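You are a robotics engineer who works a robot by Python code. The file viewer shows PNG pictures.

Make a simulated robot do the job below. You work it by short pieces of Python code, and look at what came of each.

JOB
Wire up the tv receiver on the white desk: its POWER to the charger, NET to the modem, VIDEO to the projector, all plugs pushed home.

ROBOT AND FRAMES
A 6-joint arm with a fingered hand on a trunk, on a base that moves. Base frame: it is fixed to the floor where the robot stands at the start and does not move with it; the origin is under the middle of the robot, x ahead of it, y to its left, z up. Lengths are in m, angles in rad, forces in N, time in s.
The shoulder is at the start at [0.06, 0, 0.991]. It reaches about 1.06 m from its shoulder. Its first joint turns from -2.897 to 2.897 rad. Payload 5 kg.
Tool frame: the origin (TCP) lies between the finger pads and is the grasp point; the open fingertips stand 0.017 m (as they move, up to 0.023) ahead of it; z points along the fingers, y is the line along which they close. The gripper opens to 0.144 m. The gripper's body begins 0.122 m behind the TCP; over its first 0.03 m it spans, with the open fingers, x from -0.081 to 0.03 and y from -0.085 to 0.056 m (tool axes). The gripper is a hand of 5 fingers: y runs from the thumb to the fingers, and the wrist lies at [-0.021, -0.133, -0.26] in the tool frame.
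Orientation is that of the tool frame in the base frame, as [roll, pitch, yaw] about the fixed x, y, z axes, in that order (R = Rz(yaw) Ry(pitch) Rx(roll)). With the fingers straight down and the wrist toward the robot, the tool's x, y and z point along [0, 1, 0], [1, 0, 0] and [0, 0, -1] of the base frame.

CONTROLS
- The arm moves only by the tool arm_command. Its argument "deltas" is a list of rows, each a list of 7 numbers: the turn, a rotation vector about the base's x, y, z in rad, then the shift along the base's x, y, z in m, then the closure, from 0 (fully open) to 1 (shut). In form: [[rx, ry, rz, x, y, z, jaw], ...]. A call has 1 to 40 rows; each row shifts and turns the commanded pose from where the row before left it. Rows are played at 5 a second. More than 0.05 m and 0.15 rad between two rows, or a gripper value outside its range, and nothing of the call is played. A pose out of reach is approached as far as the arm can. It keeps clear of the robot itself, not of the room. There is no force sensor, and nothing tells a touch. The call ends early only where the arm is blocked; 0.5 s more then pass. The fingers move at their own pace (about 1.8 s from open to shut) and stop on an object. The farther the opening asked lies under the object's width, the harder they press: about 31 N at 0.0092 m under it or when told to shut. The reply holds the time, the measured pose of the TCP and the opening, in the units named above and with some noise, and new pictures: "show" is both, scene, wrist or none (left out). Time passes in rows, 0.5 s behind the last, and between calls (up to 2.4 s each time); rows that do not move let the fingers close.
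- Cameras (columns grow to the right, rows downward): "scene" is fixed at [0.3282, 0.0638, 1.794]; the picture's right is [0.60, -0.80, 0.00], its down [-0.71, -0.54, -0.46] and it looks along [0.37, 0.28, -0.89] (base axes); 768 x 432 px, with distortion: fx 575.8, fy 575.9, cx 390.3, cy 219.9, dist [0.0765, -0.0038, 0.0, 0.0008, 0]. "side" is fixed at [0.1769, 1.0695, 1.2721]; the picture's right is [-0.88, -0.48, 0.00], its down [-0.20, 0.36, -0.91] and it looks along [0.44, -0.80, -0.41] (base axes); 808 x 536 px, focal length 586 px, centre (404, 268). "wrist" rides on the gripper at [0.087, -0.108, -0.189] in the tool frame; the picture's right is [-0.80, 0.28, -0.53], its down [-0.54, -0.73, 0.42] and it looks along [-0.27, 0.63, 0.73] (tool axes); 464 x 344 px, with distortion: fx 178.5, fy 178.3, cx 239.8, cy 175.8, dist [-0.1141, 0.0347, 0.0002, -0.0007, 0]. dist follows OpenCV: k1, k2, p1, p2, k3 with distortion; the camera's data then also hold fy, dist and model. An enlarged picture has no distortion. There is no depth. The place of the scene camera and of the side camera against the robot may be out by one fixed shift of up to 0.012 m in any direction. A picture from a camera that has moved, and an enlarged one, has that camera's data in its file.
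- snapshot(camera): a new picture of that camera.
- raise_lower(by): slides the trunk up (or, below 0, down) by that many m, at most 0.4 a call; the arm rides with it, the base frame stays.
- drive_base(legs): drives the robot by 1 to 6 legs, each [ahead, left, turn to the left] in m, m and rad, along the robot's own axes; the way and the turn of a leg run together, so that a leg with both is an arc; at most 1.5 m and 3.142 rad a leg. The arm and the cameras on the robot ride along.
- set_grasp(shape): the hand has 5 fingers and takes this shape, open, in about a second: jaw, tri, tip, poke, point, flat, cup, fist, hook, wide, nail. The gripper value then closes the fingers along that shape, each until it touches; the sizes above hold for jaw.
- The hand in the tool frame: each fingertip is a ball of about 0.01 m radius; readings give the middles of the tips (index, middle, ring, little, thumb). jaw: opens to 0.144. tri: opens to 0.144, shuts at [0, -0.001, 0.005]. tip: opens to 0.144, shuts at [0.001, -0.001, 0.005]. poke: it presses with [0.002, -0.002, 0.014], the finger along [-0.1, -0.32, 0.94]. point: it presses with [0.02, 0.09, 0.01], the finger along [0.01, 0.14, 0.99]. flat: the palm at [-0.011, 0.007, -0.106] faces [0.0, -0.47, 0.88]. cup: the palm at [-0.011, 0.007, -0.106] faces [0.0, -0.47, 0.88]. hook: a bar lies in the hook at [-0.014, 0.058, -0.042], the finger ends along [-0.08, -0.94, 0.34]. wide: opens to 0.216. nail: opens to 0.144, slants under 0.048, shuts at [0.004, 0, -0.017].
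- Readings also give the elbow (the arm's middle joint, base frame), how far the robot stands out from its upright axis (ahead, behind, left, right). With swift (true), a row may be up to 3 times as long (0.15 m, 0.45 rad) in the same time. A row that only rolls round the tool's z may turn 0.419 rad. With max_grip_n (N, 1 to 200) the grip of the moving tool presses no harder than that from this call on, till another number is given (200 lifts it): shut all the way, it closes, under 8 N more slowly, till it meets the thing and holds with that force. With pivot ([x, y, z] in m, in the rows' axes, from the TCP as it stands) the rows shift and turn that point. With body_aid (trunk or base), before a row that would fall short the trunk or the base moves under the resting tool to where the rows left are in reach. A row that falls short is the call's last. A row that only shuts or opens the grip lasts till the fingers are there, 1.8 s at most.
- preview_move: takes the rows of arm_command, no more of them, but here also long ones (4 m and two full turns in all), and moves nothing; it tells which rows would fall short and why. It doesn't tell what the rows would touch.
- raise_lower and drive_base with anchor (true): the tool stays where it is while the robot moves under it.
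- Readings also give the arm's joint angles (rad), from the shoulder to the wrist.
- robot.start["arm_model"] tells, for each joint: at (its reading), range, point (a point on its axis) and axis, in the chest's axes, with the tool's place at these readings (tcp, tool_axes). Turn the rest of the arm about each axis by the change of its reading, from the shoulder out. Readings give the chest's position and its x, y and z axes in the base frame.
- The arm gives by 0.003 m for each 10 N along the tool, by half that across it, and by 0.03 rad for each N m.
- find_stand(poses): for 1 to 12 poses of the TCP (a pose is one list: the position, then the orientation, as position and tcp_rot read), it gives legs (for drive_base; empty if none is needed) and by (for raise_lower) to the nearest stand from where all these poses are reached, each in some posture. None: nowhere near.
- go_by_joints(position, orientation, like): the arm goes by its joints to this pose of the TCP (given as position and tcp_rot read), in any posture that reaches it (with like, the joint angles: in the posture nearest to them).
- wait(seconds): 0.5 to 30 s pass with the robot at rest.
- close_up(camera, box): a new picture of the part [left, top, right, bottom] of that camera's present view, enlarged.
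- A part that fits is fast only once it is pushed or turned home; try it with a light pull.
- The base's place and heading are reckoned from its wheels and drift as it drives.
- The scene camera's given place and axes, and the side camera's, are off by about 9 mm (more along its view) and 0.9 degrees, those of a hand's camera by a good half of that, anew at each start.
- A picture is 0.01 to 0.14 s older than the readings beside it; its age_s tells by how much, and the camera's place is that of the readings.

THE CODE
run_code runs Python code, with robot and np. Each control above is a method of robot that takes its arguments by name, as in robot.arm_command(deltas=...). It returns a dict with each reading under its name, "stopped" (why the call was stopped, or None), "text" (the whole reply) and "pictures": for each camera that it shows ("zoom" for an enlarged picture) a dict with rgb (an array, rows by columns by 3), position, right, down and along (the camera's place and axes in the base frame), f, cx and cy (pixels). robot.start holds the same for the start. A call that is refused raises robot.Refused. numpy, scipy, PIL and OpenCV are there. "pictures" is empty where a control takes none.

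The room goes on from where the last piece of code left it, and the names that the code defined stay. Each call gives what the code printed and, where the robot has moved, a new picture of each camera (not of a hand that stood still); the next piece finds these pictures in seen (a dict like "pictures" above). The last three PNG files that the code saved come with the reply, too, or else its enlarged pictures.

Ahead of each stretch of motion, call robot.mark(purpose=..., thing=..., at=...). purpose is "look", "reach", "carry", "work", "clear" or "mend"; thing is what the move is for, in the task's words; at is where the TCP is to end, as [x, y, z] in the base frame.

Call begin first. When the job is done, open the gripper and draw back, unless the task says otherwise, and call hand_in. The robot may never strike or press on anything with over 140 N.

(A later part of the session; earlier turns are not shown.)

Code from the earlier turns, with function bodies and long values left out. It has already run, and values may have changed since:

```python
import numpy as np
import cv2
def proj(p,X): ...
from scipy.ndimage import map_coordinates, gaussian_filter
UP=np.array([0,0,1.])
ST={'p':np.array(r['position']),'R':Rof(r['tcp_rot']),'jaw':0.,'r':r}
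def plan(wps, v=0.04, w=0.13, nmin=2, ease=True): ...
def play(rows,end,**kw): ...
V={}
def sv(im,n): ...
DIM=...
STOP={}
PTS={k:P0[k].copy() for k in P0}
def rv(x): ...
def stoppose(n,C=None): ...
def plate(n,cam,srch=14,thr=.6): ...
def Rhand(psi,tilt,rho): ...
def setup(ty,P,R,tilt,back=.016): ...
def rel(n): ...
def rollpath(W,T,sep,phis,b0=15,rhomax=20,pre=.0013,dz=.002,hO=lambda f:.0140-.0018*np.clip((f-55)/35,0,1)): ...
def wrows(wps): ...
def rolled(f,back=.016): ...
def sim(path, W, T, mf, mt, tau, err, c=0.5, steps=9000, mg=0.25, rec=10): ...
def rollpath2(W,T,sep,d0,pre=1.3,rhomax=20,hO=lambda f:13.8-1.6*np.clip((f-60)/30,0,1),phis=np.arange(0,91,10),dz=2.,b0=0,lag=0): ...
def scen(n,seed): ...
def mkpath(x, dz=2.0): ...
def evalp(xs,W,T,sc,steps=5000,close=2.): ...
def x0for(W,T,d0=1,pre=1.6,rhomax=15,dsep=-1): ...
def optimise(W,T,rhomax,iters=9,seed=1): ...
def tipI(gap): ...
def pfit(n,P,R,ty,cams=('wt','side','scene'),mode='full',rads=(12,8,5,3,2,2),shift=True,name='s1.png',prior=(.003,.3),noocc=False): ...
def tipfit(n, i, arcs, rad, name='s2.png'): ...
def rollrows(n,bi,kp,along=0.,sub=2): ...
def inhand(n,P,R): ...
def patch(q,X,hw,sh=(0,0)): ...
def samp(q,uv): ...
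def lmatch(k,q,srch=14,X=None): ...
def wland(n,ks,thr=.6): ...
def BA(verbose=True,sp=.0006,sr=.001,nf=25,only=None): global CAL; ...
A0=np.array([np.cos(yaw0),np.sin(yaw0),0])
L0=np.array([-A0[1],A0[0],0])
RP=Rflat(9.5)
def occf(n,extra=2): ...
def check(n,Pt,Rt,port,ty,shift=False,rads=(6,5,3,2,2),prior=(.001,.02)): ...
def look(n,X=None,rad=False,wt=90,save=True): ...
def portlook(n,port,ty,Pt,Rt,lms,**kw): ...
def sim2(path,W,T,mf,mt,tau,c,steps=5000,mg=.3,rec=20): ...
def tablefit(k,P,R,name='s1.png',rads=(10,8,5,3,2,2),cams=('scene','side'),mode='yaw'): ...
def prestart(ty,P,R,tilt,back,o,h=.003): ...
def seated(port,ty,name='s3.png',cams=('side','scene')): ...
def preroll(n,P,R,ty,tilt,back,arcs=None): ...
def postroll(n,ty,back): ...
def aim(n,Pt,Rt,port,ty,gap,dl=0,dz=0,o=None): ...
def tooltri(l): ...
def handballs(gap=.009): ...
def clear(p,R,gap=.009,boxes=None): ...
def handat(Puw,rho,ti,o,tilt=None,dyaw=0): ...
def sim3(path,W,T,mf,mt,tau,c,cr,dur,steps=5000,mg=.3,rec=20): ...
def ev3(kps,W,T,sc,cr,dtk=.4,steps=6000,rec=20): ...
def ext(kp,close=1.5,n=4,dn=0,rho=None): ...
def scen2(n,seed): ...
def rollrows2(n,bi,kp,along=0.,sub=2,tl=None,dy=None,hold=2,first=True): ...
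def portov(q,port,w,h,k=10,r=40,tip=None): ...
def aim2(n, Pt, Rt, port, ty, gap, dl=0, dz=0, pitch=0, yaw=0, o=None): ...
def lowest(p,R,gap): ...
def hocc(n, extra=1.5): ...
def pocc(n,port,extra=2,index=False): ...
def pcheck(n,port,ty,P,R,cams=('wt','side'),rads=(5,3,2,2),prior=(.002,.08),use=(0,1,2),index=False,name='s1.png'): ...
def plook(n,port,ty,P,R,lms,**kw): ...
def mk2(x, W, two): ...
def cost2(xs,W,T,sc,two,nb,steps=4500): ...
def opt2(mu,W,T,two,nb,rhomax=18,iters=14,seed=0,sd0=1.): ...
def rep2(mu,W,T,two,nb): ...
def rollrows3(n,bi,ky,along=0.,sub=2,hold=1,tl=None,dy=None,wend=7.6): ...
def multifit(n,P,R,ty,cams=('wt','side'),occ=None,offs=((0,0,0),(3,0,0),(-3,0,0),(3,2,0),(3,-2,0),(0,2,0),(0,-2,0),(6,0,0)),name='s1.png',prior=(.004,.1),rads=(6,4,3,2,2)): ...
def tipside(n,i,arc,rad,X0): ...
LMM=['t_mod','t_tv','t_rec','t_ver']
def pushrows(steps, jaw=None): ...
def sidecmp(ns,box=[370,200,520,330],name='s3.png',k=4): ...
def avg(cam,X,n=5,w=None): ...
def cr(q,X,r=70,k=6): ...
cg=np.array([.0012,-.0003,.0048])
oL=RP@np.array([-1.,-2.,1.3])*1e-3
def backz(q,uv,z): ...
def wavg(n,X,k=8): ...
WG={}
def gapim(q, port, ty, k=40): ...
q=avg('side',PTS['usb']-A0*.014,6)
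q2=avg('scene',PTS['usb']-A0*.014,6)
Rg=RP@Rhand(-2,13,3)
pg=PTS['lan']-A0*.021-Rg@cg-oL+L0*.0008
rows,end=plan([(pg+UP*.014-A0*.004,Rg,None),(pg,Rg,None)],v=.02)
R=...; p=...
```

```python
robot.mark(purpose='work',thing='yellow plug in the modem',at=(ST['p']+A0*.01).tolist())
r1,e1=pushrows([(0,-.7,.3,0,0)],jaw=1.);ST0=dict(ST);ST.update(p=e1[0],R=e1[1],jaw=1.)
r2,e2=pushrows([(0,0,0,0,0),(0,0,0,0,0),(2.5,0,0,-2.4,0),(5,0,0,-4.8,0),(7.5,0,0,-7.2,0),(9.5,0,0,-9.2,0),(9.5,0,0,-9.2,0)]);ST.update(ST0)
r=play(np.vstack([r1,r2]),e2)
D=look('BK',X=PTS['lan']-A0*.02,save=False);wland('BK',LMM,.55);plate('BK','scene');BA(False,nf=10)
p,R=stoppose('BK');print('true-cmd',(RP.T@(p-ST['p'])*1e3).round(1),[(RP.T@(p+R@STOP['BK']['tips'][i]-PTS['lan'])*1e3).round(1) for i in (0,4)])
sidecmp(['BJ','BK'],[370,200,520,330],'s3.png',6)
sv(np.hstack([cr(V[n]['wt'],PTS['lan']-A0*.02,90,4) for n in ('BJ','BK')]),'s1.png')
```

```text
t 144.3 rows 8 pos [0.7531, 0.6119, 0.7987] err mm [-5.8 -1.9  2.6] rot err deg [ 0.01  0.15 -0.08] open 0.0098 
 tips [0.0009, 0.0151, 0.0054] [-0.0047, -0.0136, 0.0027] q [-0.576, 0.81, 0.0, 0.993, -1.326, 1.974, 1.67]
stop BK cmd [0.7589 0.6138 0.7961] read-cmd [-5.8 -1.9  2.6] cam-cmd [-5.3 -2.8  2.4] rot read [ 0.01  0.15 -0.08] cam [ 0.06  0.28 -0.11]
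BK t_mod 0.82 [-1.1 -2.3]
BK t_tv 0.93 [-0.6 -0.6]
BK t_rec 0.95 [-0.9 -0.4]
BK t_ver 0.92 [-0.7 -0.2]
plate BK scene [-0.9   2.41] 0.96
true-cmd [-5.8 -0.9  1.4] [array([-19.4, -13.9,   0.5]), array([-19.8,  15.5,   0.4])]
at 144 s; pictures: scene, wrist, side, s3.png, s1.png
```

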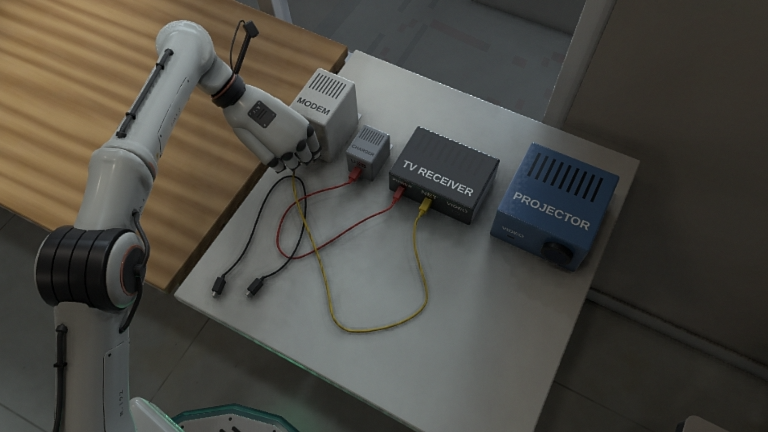

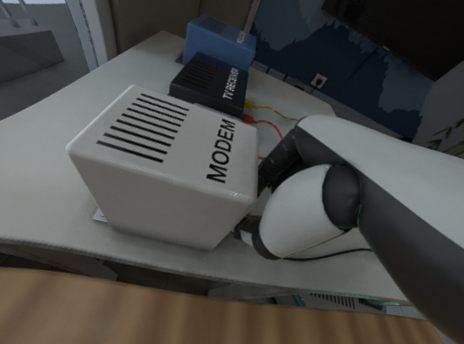

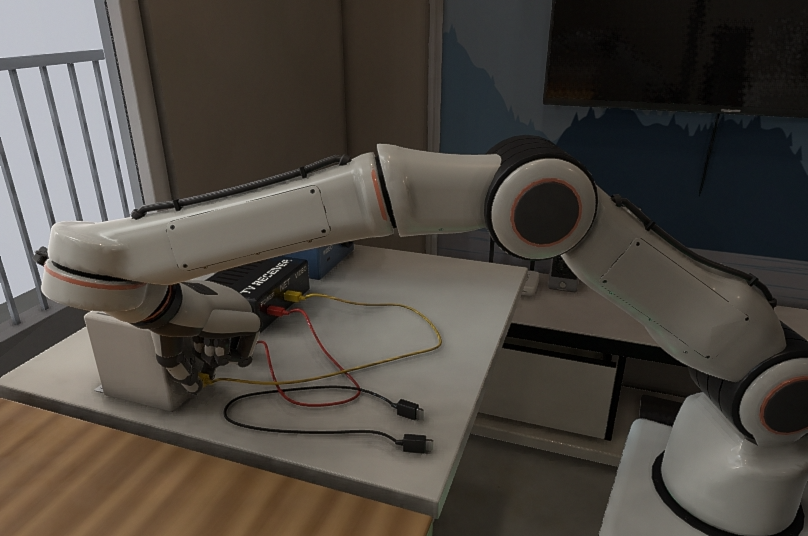

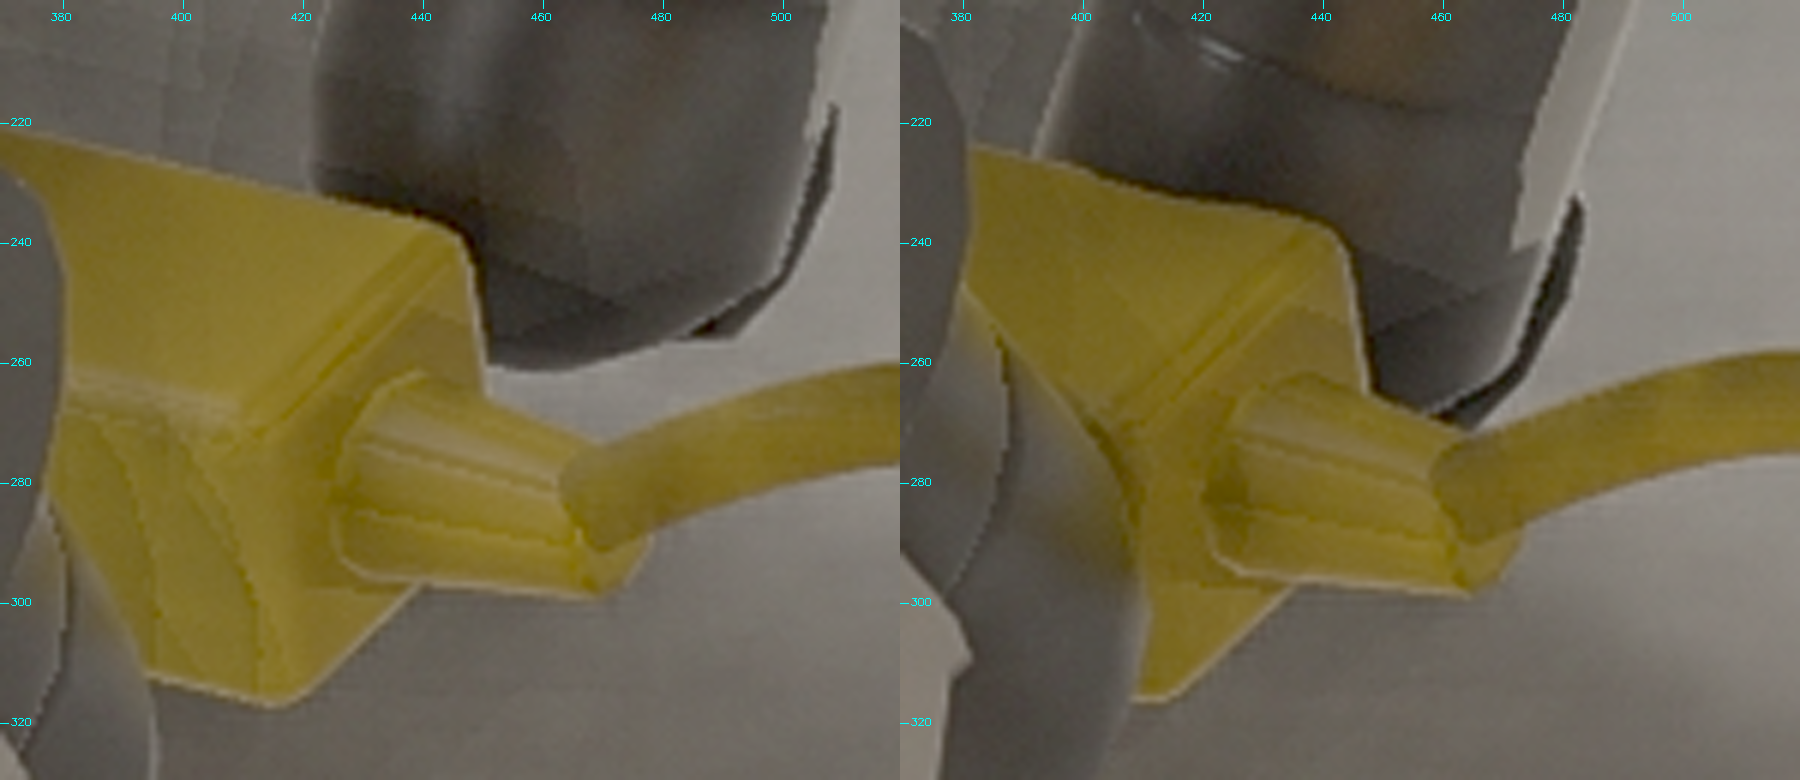

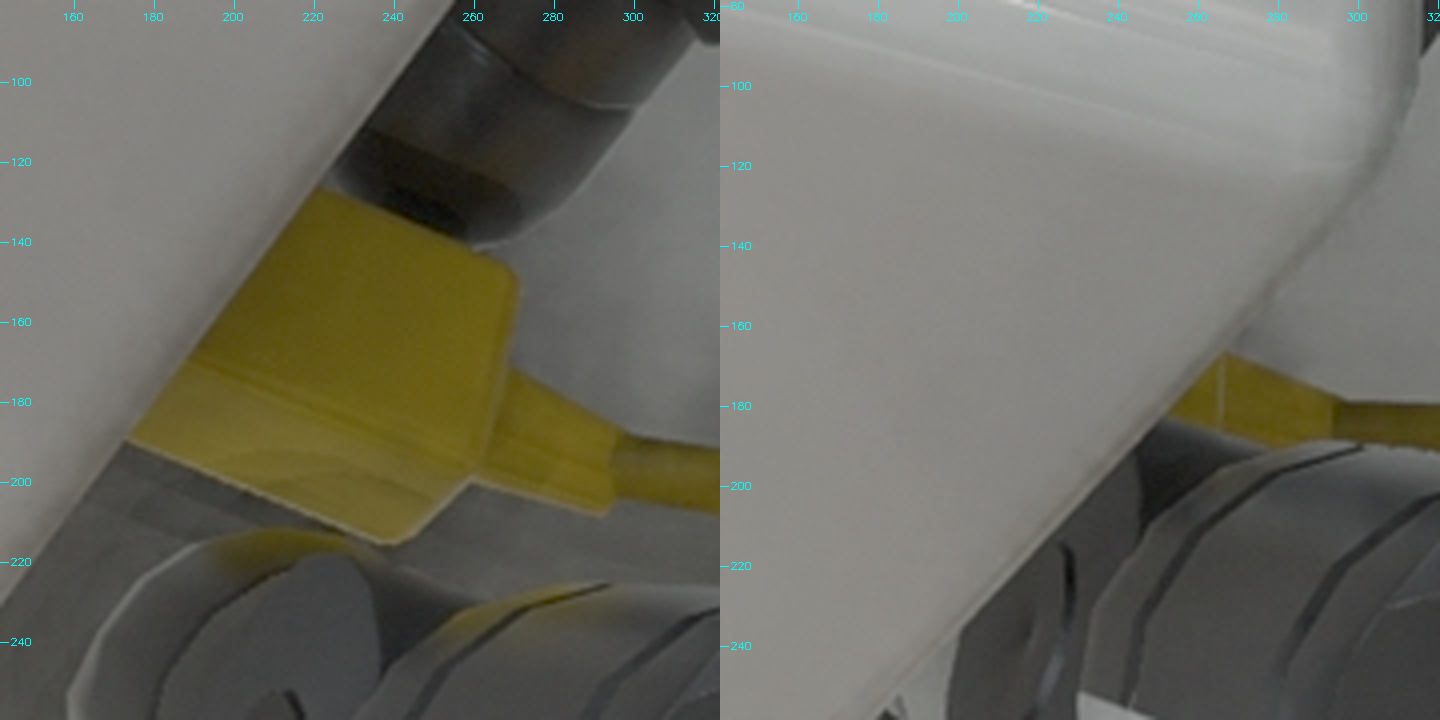

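```python
ST0=dict(ST)
r1,e1=pushrows([(-3,0,0,2.9,0),(-6,0,0,5.8,0)]);ST.update(p=e1[0],R=e1[1])
r2,e2=pushrows([(0,0,0,0,0)],jaw=.83);ST.update(p=e2[0],R=e2[1],jaw=.83)
r3,e3=pushrows([(0,0,0,0,0)]);ST.update(ST0)
robot.mark(purpose='clear',thing='yellow plug in the modem',at=e3[0].tolist())
r=play(np.vstack([r1,r2,r3]),e3)
D=look('BL',X=PTS['lan']-A0*.02,save=False)
p,R=stoppose('BL');print('true-cmd',(RP.T@(p-ST['p'])*1e3).round(1),[(RP.T@(p+R@STOP['BL']['tips'][i]-PTS['lan'])*1e3).round(1) for i in (0,4)])
sidecmp(['BJ','BK','BL'],[400,220,490,325],'s3.png',6)
```

```text
t 146.4 rows 4 pos [0.7534, 0.6115, 0.7979] err mm [ 0.5 -1.1  1.8] rot err deg [ 0.32  0.29 -0.19] open 0.0269 
 tips [-0.0001, 0.0228, 0.0065] [-0.0002, -0.0246, 0.004] q [-0.578, 0.737, 0.0, 1.114, -1.279, 1.833, 1.698]
stop BL cmd [0.7529 0.6126 0.7961] read-cmd [ 0.5 -1.1  1.8] cam-cmd [-0.5 -3.2  1.5] rot read [ 0.32  0.29 -0.19] cam [ 0.15  0.23 -0.16]
true-cmd [-0.8 -2.1  0.8] [array([-20.5, -22.9,  -1. ]), array([-16.5,  24.4,  -1. ])]
at 146 s; pictures: scene, wrist, side, s3.png
```

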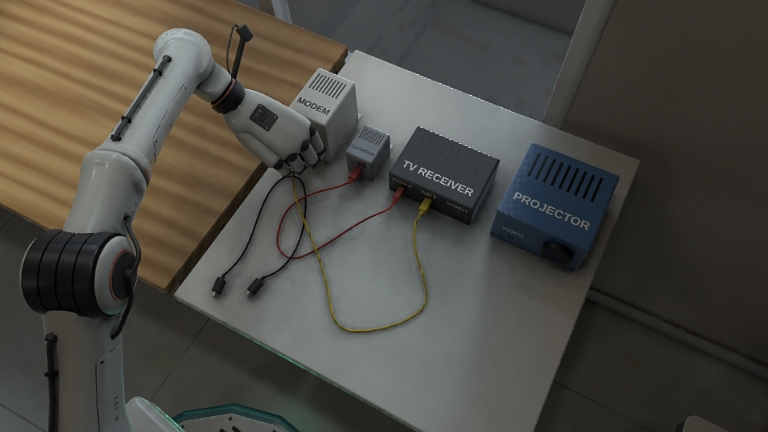

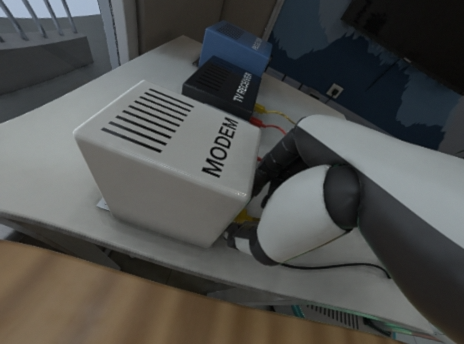

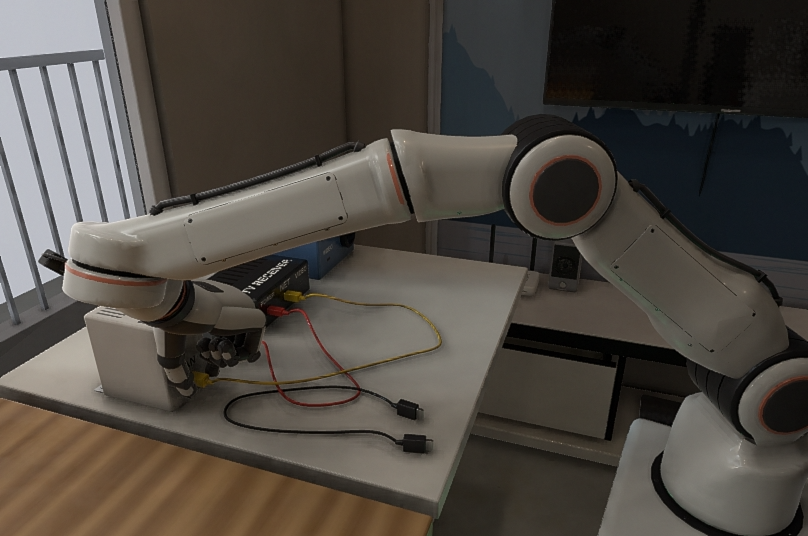

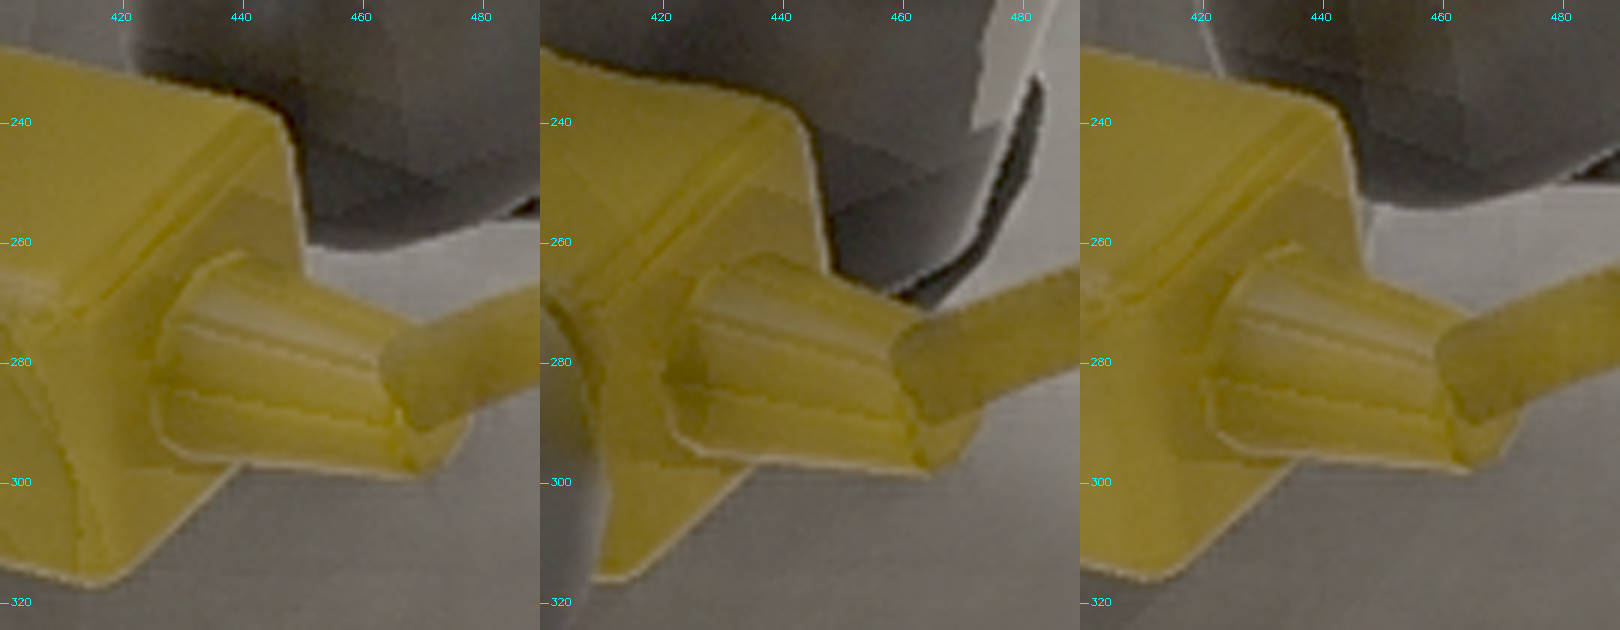

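```python
Rg=RP@Rhand(-4,10,3);pg=PTS['usb']-A0*.021-Rg@cg-oL+L0*.0008
cam=np.array([.087,-.108,-.189]);pv=pg+UP*.036;pv-=A0*((pv+oL+Rg@cam-PTS['usb'])@A0+.002)
w=[(ST['p']+UP*.02-A0*.008,None,None),(ST['p']+UP*.038-A0*.03-L0*.022,None,None),(pv,Rg,None)]
rows,end=plan(w,v=.03)
p=ST['p'].copy();R=ST['R'].copy()
for r_ in rows:
    p=p+r_[3:6];R=rv(r_[:3])@R;print(p.round(3),clear(p,R,.026)[:2])
robot.mark(purpose='reach',thing='red plug in the charger',at=pv.tolist())
r=play(rows,end)
D=look('BM',X=PTS['usb']-A0*.02,save=False)
WG2={}
for k in ('lan','usb','pow','net'):
    q=wavg('BM',PTS[k]);WG2[k]=q;print(k,(RP.T@(q['position']-PTS[k])*1e3).round(1),'mm/px',np.linalg.norm(q['position']-PTS[k])/q['f']*1e3)
sv(np.hstack([gapim(WG2[k],k,t) for k,t in (('lan','yel'),('usb','redA'),('pow','redC'),('net','yel'))]),'s1.png')
ims=[cr(WG2[k],PTS[k],36,11) for k in WG2];sv(np.vstack([np.hstack(ims[:2]),np.hstack(ims[2:])]),'s2.png')
```

```text
[0.751 0.612 0.802] [(np.float64(5.1), 'thumb', 'mod'), (np.float64(5.7), 'thumbIP', 'mod')]
[0.745 0.611 0.815] [(np.float64(10.8), 'thumb', 'mod'), (np.float64(11.4), 'thumbIP', 'mod')]
[0.731 0.597 0.831] [(np.float64(27.5), 'thumb', 'mod'), (np.float64(28.1), 'thumbIP', 'mod')]
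[0.727 0.573 0.834] [(np.float64(35.5), 'thumb', 'mod'), (np.float64(35.8), 'thumbIP', 'mod')]
[0.727 0.547 0.834] [(np.float64(29.2), 'index', 'usbplug'), (np.float64(39.8), 'thumbIP', 'mod')]
[0.728 0.522 0.833] [(np.float64(24.0), 'index', 'usbplug'), (np.float64(41.3), 'thumb', 'usbplug')]
[0.728 0.505 0.832] [(np.float64(24.7), 'index', 'usbplug'), (np.float64(29.6), 'thumb', 'usbplug')]
[0.728 0.498 0.832] [(np.float64(26.1), 'thumb', 'usbplug'), (np.float64(26.4), 'index', 'usbplug')]
t 148.5 rows 8 pos [0.7278, 0.4959, 0.8332] err mm [-0.6 -1.9  1.5] rot err deg [ 0.15 -0.03  0.01] open 0.0272 
 tips [-0.0001, 0.0228, 0.0065] [-0.0002, -0.0246, 0.004] q [-0.431, 0.489, 0.0, 1.41, -1.229, 1.681, 1.639]
stop BM cmd [0.7284 0.4978 0.8317] read-cmd [-0.6 -1.9  1.5] cam-cmd [-0.7 -2.9  2.6] rot read [ 0.15 -0.03  0.01] cam [ 0.14  0.08 -0.03]
lan [ -4.6  -2.1 223.8] mm/px 0.2499877040821993
usb [ -4.8 107.6 224.1] mm/px 0.24566126444569825
pow [ -4.7 204.8 224. ] mm/px 0.29259541310391
net [ -5.1 262.6 224.1] mm/px 0.3335339794865153
at 148 s; pictures: scene, wrist, side, s1.png, s2.png
```

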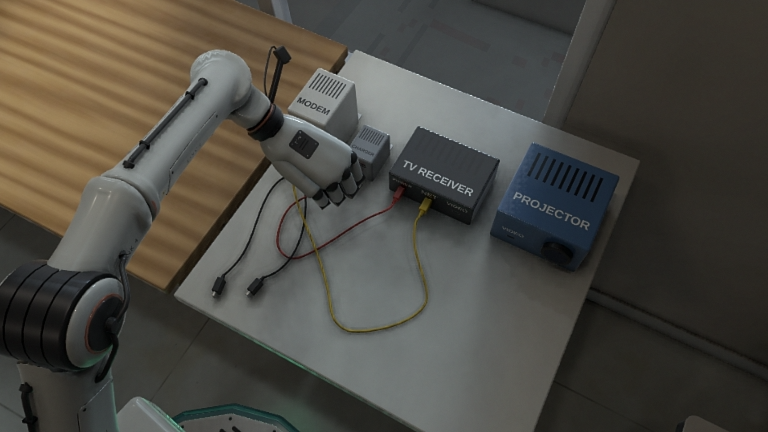

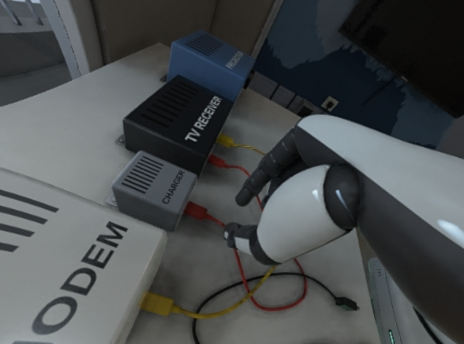

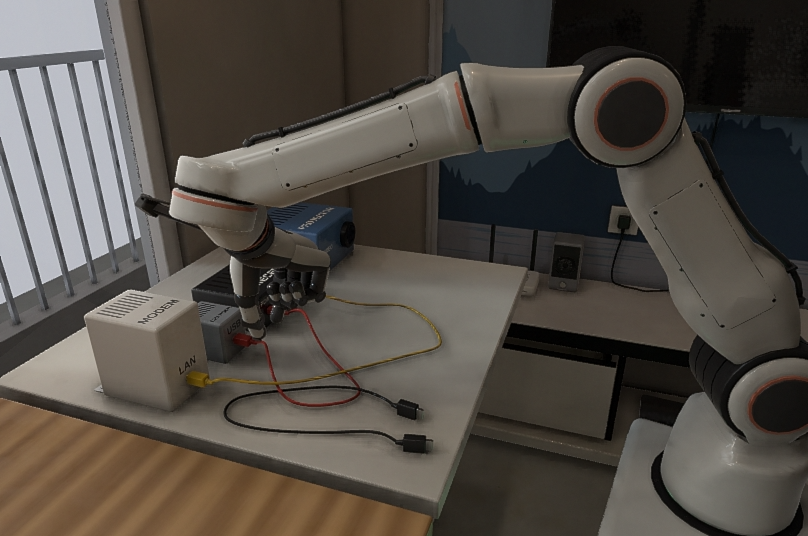

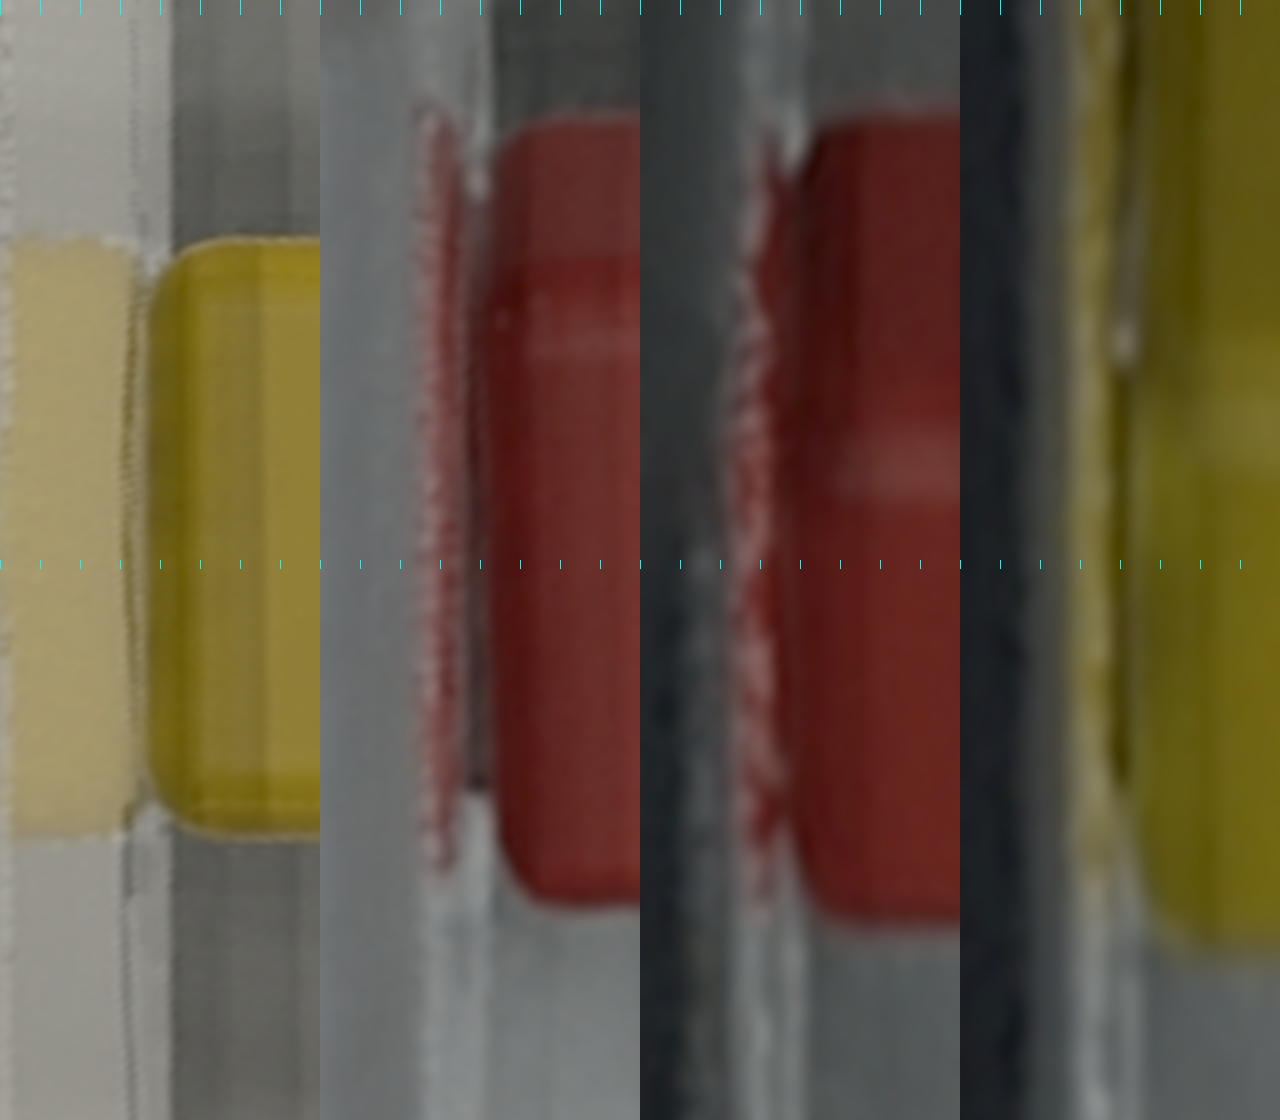

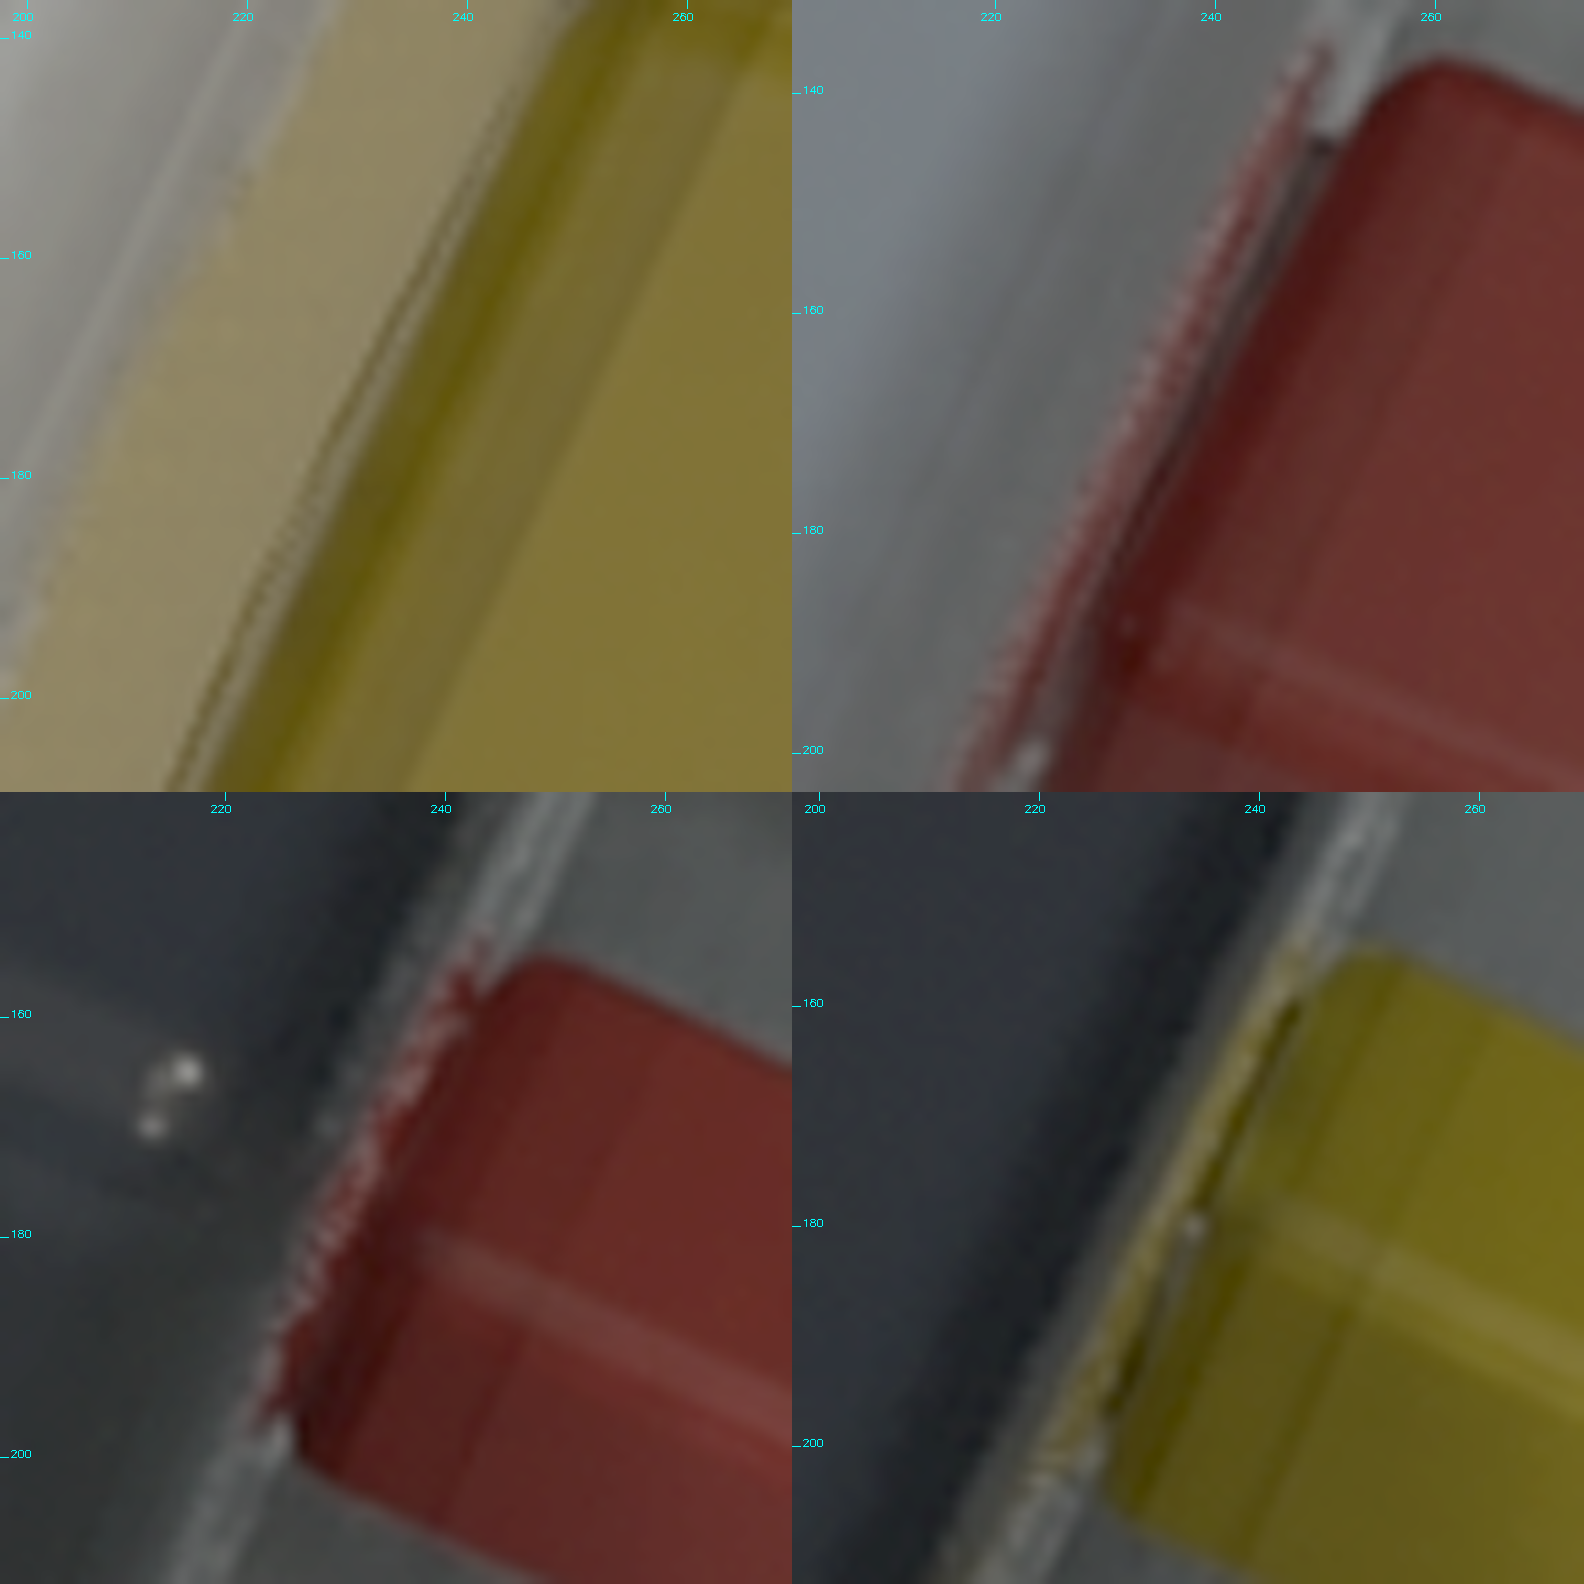

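```python
Rg=RP@Rhand(-2.5,10,3);pg=PTS['usb']-A0*.021-Rg@cg-oL+L0*.0005
print(clear(pg+oL,Rg,.026))
rows,end=plan([(pg+UP*.014-A0*.005,Rg,None),(pg,Rg,None)],v=.02)
robot.mark(purpose='reach',thing='red plug in the charger',at=pg.tolist())
r=play(rows,end)
D=look('BN',X=PTS['usb']-A0*.02,rad=True);wland('BN',['t_chg','t_mod','t_tv','t_rec','t_ver'],.55);plate('BN','scene');BA(False,nf=10)
p,R=stoppose('BN');print([(RP.T@(p+R@STOP['BN']['tips'][i]-PTS['usb'])*1e3).round(1) for i in (0,4)])
```

```text
[(np.float64(3.9), 'index', 'usbplug'), (np.float64(4.3), 'thumb', 'usbplug'), (np.float64(8.8), 'thumb', 'chg')]
t 149.9 rows 6 pos [0.7671, 0.502, 0.7971] err mm [-0.8 -2.1  1.4] rot err deg [ 0.08  0.08 -0.24] open 0.0272 
 tips [-0.0001, 0.0228, 0.0065] [-0.0002, -0.0246, 0.004] q [-0.414, 0.623, 0.0, 1.292, -1.218, 1.635, 1.639]
stop BN cmd [0.7679 0.5041 0.7957] read-cmd [-0.8 -2.1  1.4] cam-cmd [ 0.9 -1.8  1.7] rot read [ 0.08  0.08 -0.24] cam [ 0.09  0.13 -0.36]
BN t_chg 0.73 [-5.7 -2.9]
BN t_mod 0.33 [-17.2  -3.1]
BN t_tv 0.98 [-4.1 -2.6]
BN t_rec 0.98 [-3.4 -2.2]
BN t_ver 0.96 [-2.8 -1.9]
plate BN scene [-1.56  3.24] 0.97
[array([-22.7, -21.7,  -1.1]), array([-20.8,  25.8,  -1. ])]
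at 150 s; pictures: scene, wrist, side, s1.png, s2.png, s3.png
```

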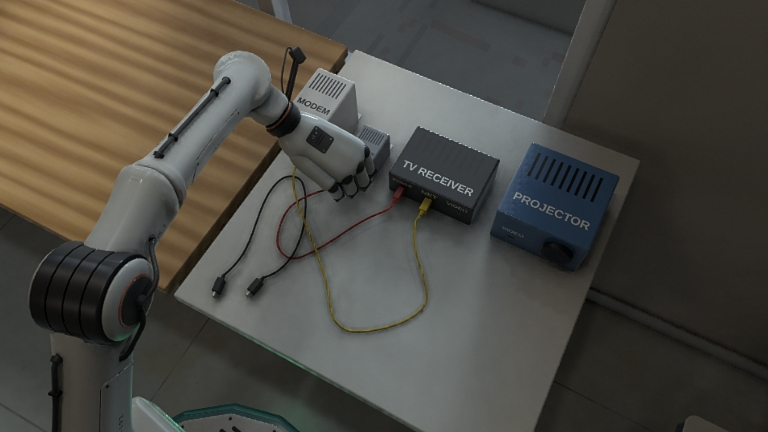

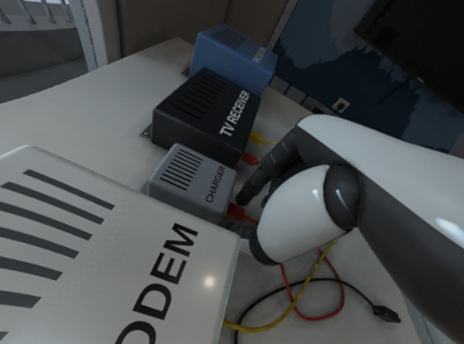

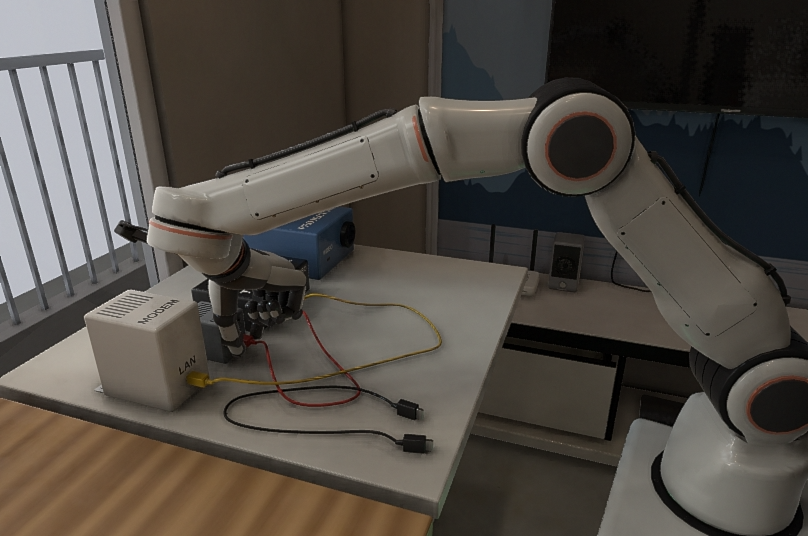

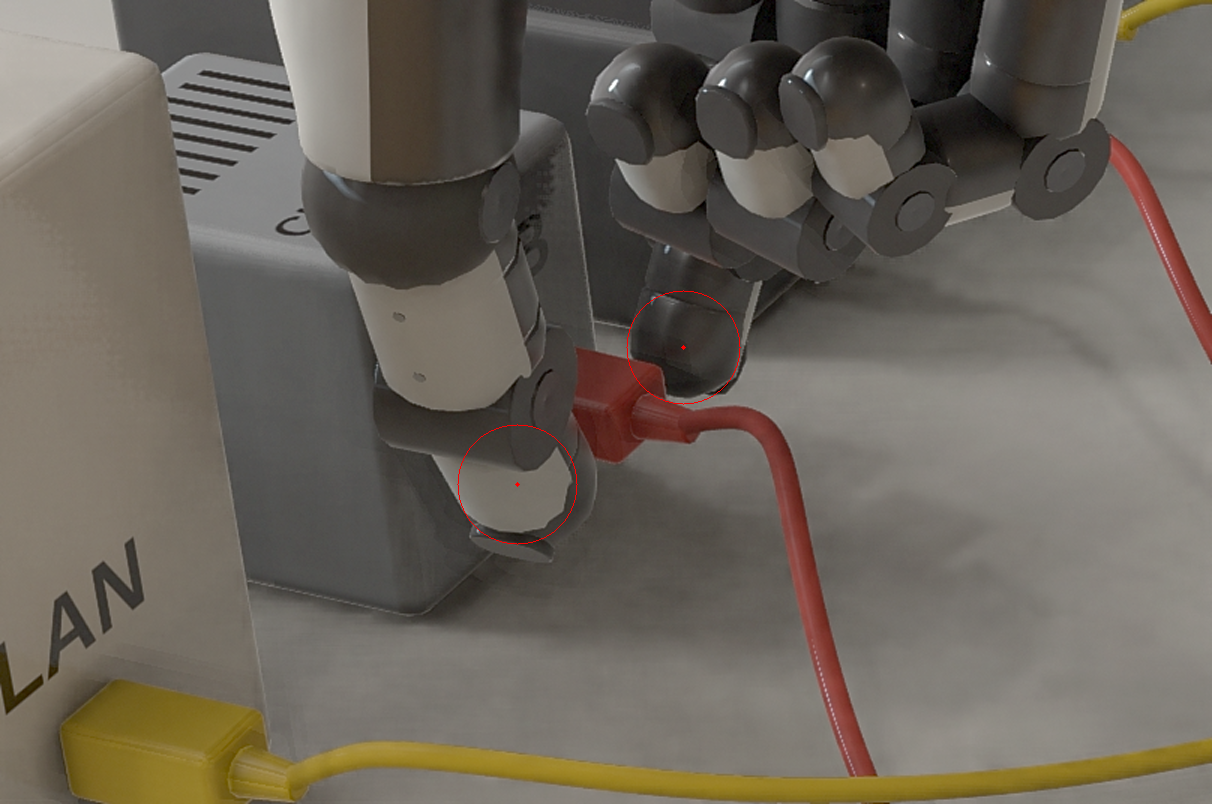

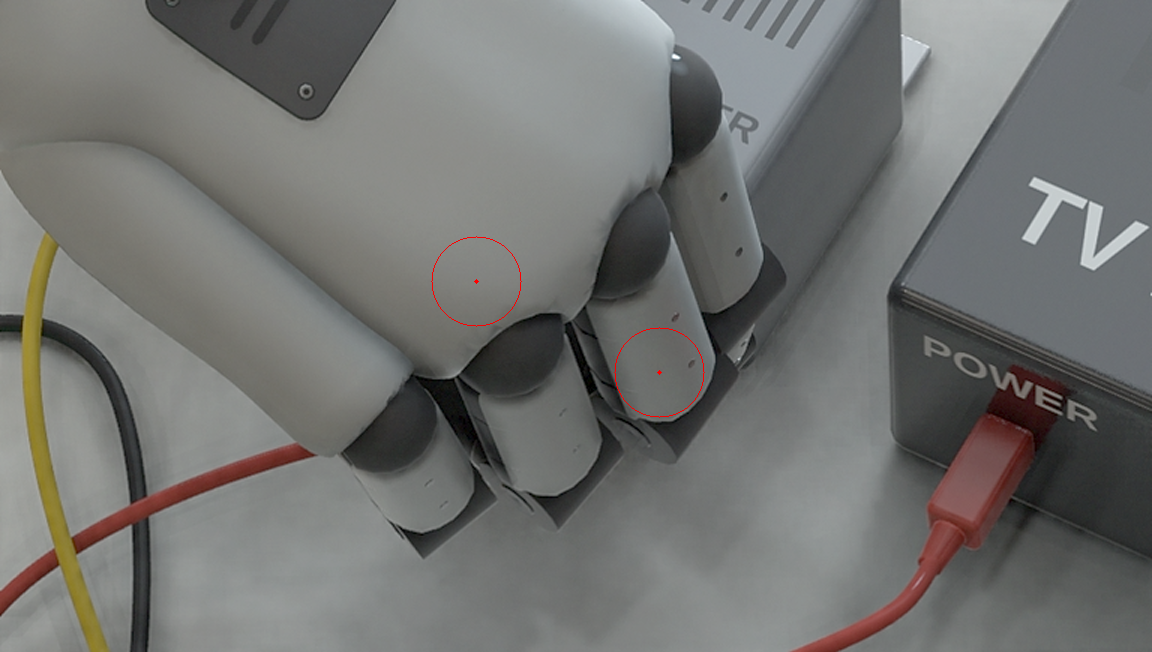

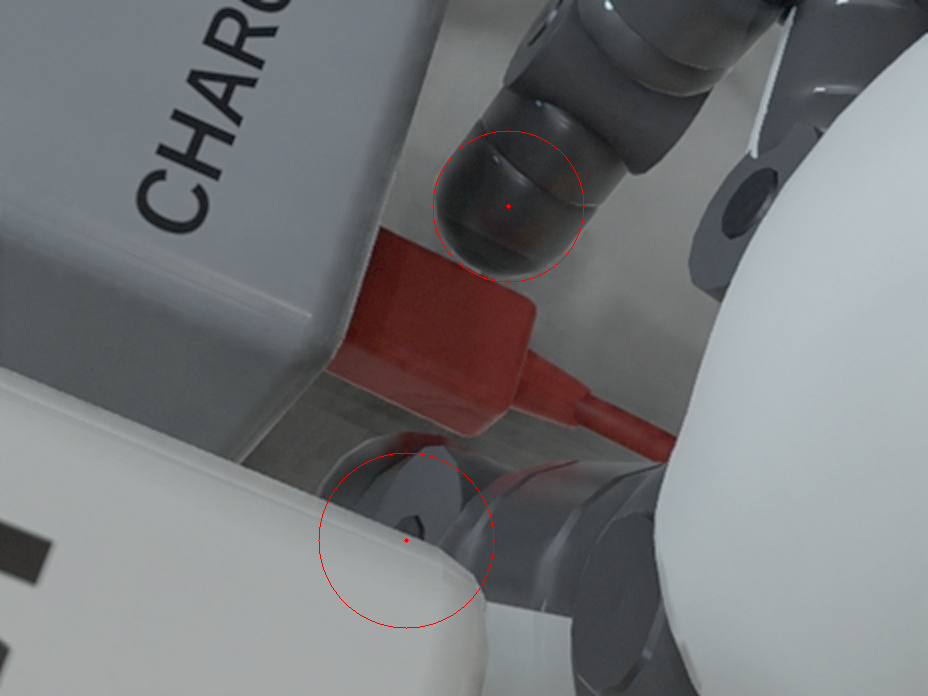

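```python
robot.mark(purpose='work',thing='red plug in the charger',at=(ST['p']+A0*.009).tolist())
r1,e1=pushrows([(0,-1.1,.7,.5,0)],jaw=1.);ST0=dict(ST);ST.update(p=e1[0],R=e1[1],jaw=1.)
r2,e2=pushrows([(0,0,0,0,0),(0,0,0,0,0),(2.3,0,0,-2.,0),(4.6,0,0,-4.1,0),(6.9,0,0,-6.2,0),(8.8,0,0,-8.,0),(8.8,0,0,-8.,0)]);ST.update(ST0)
r=play(np.vstack([r1,r2]),e2)
D=look('BO',X=PTS['usb']-A0*.02,save=False);wland('BO',['t_tv','t_rec','t_ver'],.55);plate('BO','scene');BA(False,nf=10)
p,R=stoppose('BO');print('true-cmd',(RP.T@(p-ST['p'])*1e3).round(1),[(RP.T@(p+R@STOP['BO']['tips'][i]-PTS['usb'])*1e3).round(1) for i in (0,4)])
sidecmp(['BN','BO'],[380,220,490,325],'s3.png',7)
sv(np.hstack([cr(V[n]['wt'],PTS['usb']-A0*.02,90,4) for n in ('BN','BO')]),'s1.png')
```

```text
t 152.0 rows 8 pos [0.7715, 0.5017, 0.7969] err mm [-5.3 -3.   0.5] rot err deg [ 0.03  0.07 -0.31] open 0.0114 
 tips [0.002, 0.0143, 0.0055] [-0.0042, -0.015, 0.0028] q [-0.412, 0.705, 0.0, 1.161, -1.258, 1.794, 1.632]
stop BO cmd [0.7768 0.5047 0.7964] read-cmd [-5.3 -3.   0.5] cam-cmd [-5.3 -3.9  3. ] rot read [ 0.03  0.07 -0.31] cam [-0.01  0.07 -0.41]
BO t_tv 0.98 [ 3.7 -3.1]
BO t_rec 0.98 [ 3.4 -3. ]
BO t_ver 0.97 [ 3.4 -3.1]
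plate BO scene [2.34 1.84] 0.97
true-cmd [-5.2 -2.1  0.9] [array([-18.1, -15.3,   0.5]), array([-19.2,  14.8,   0.6])]
at 152 s; pictures: scene, wrist, side, s3.png, s1.png
```

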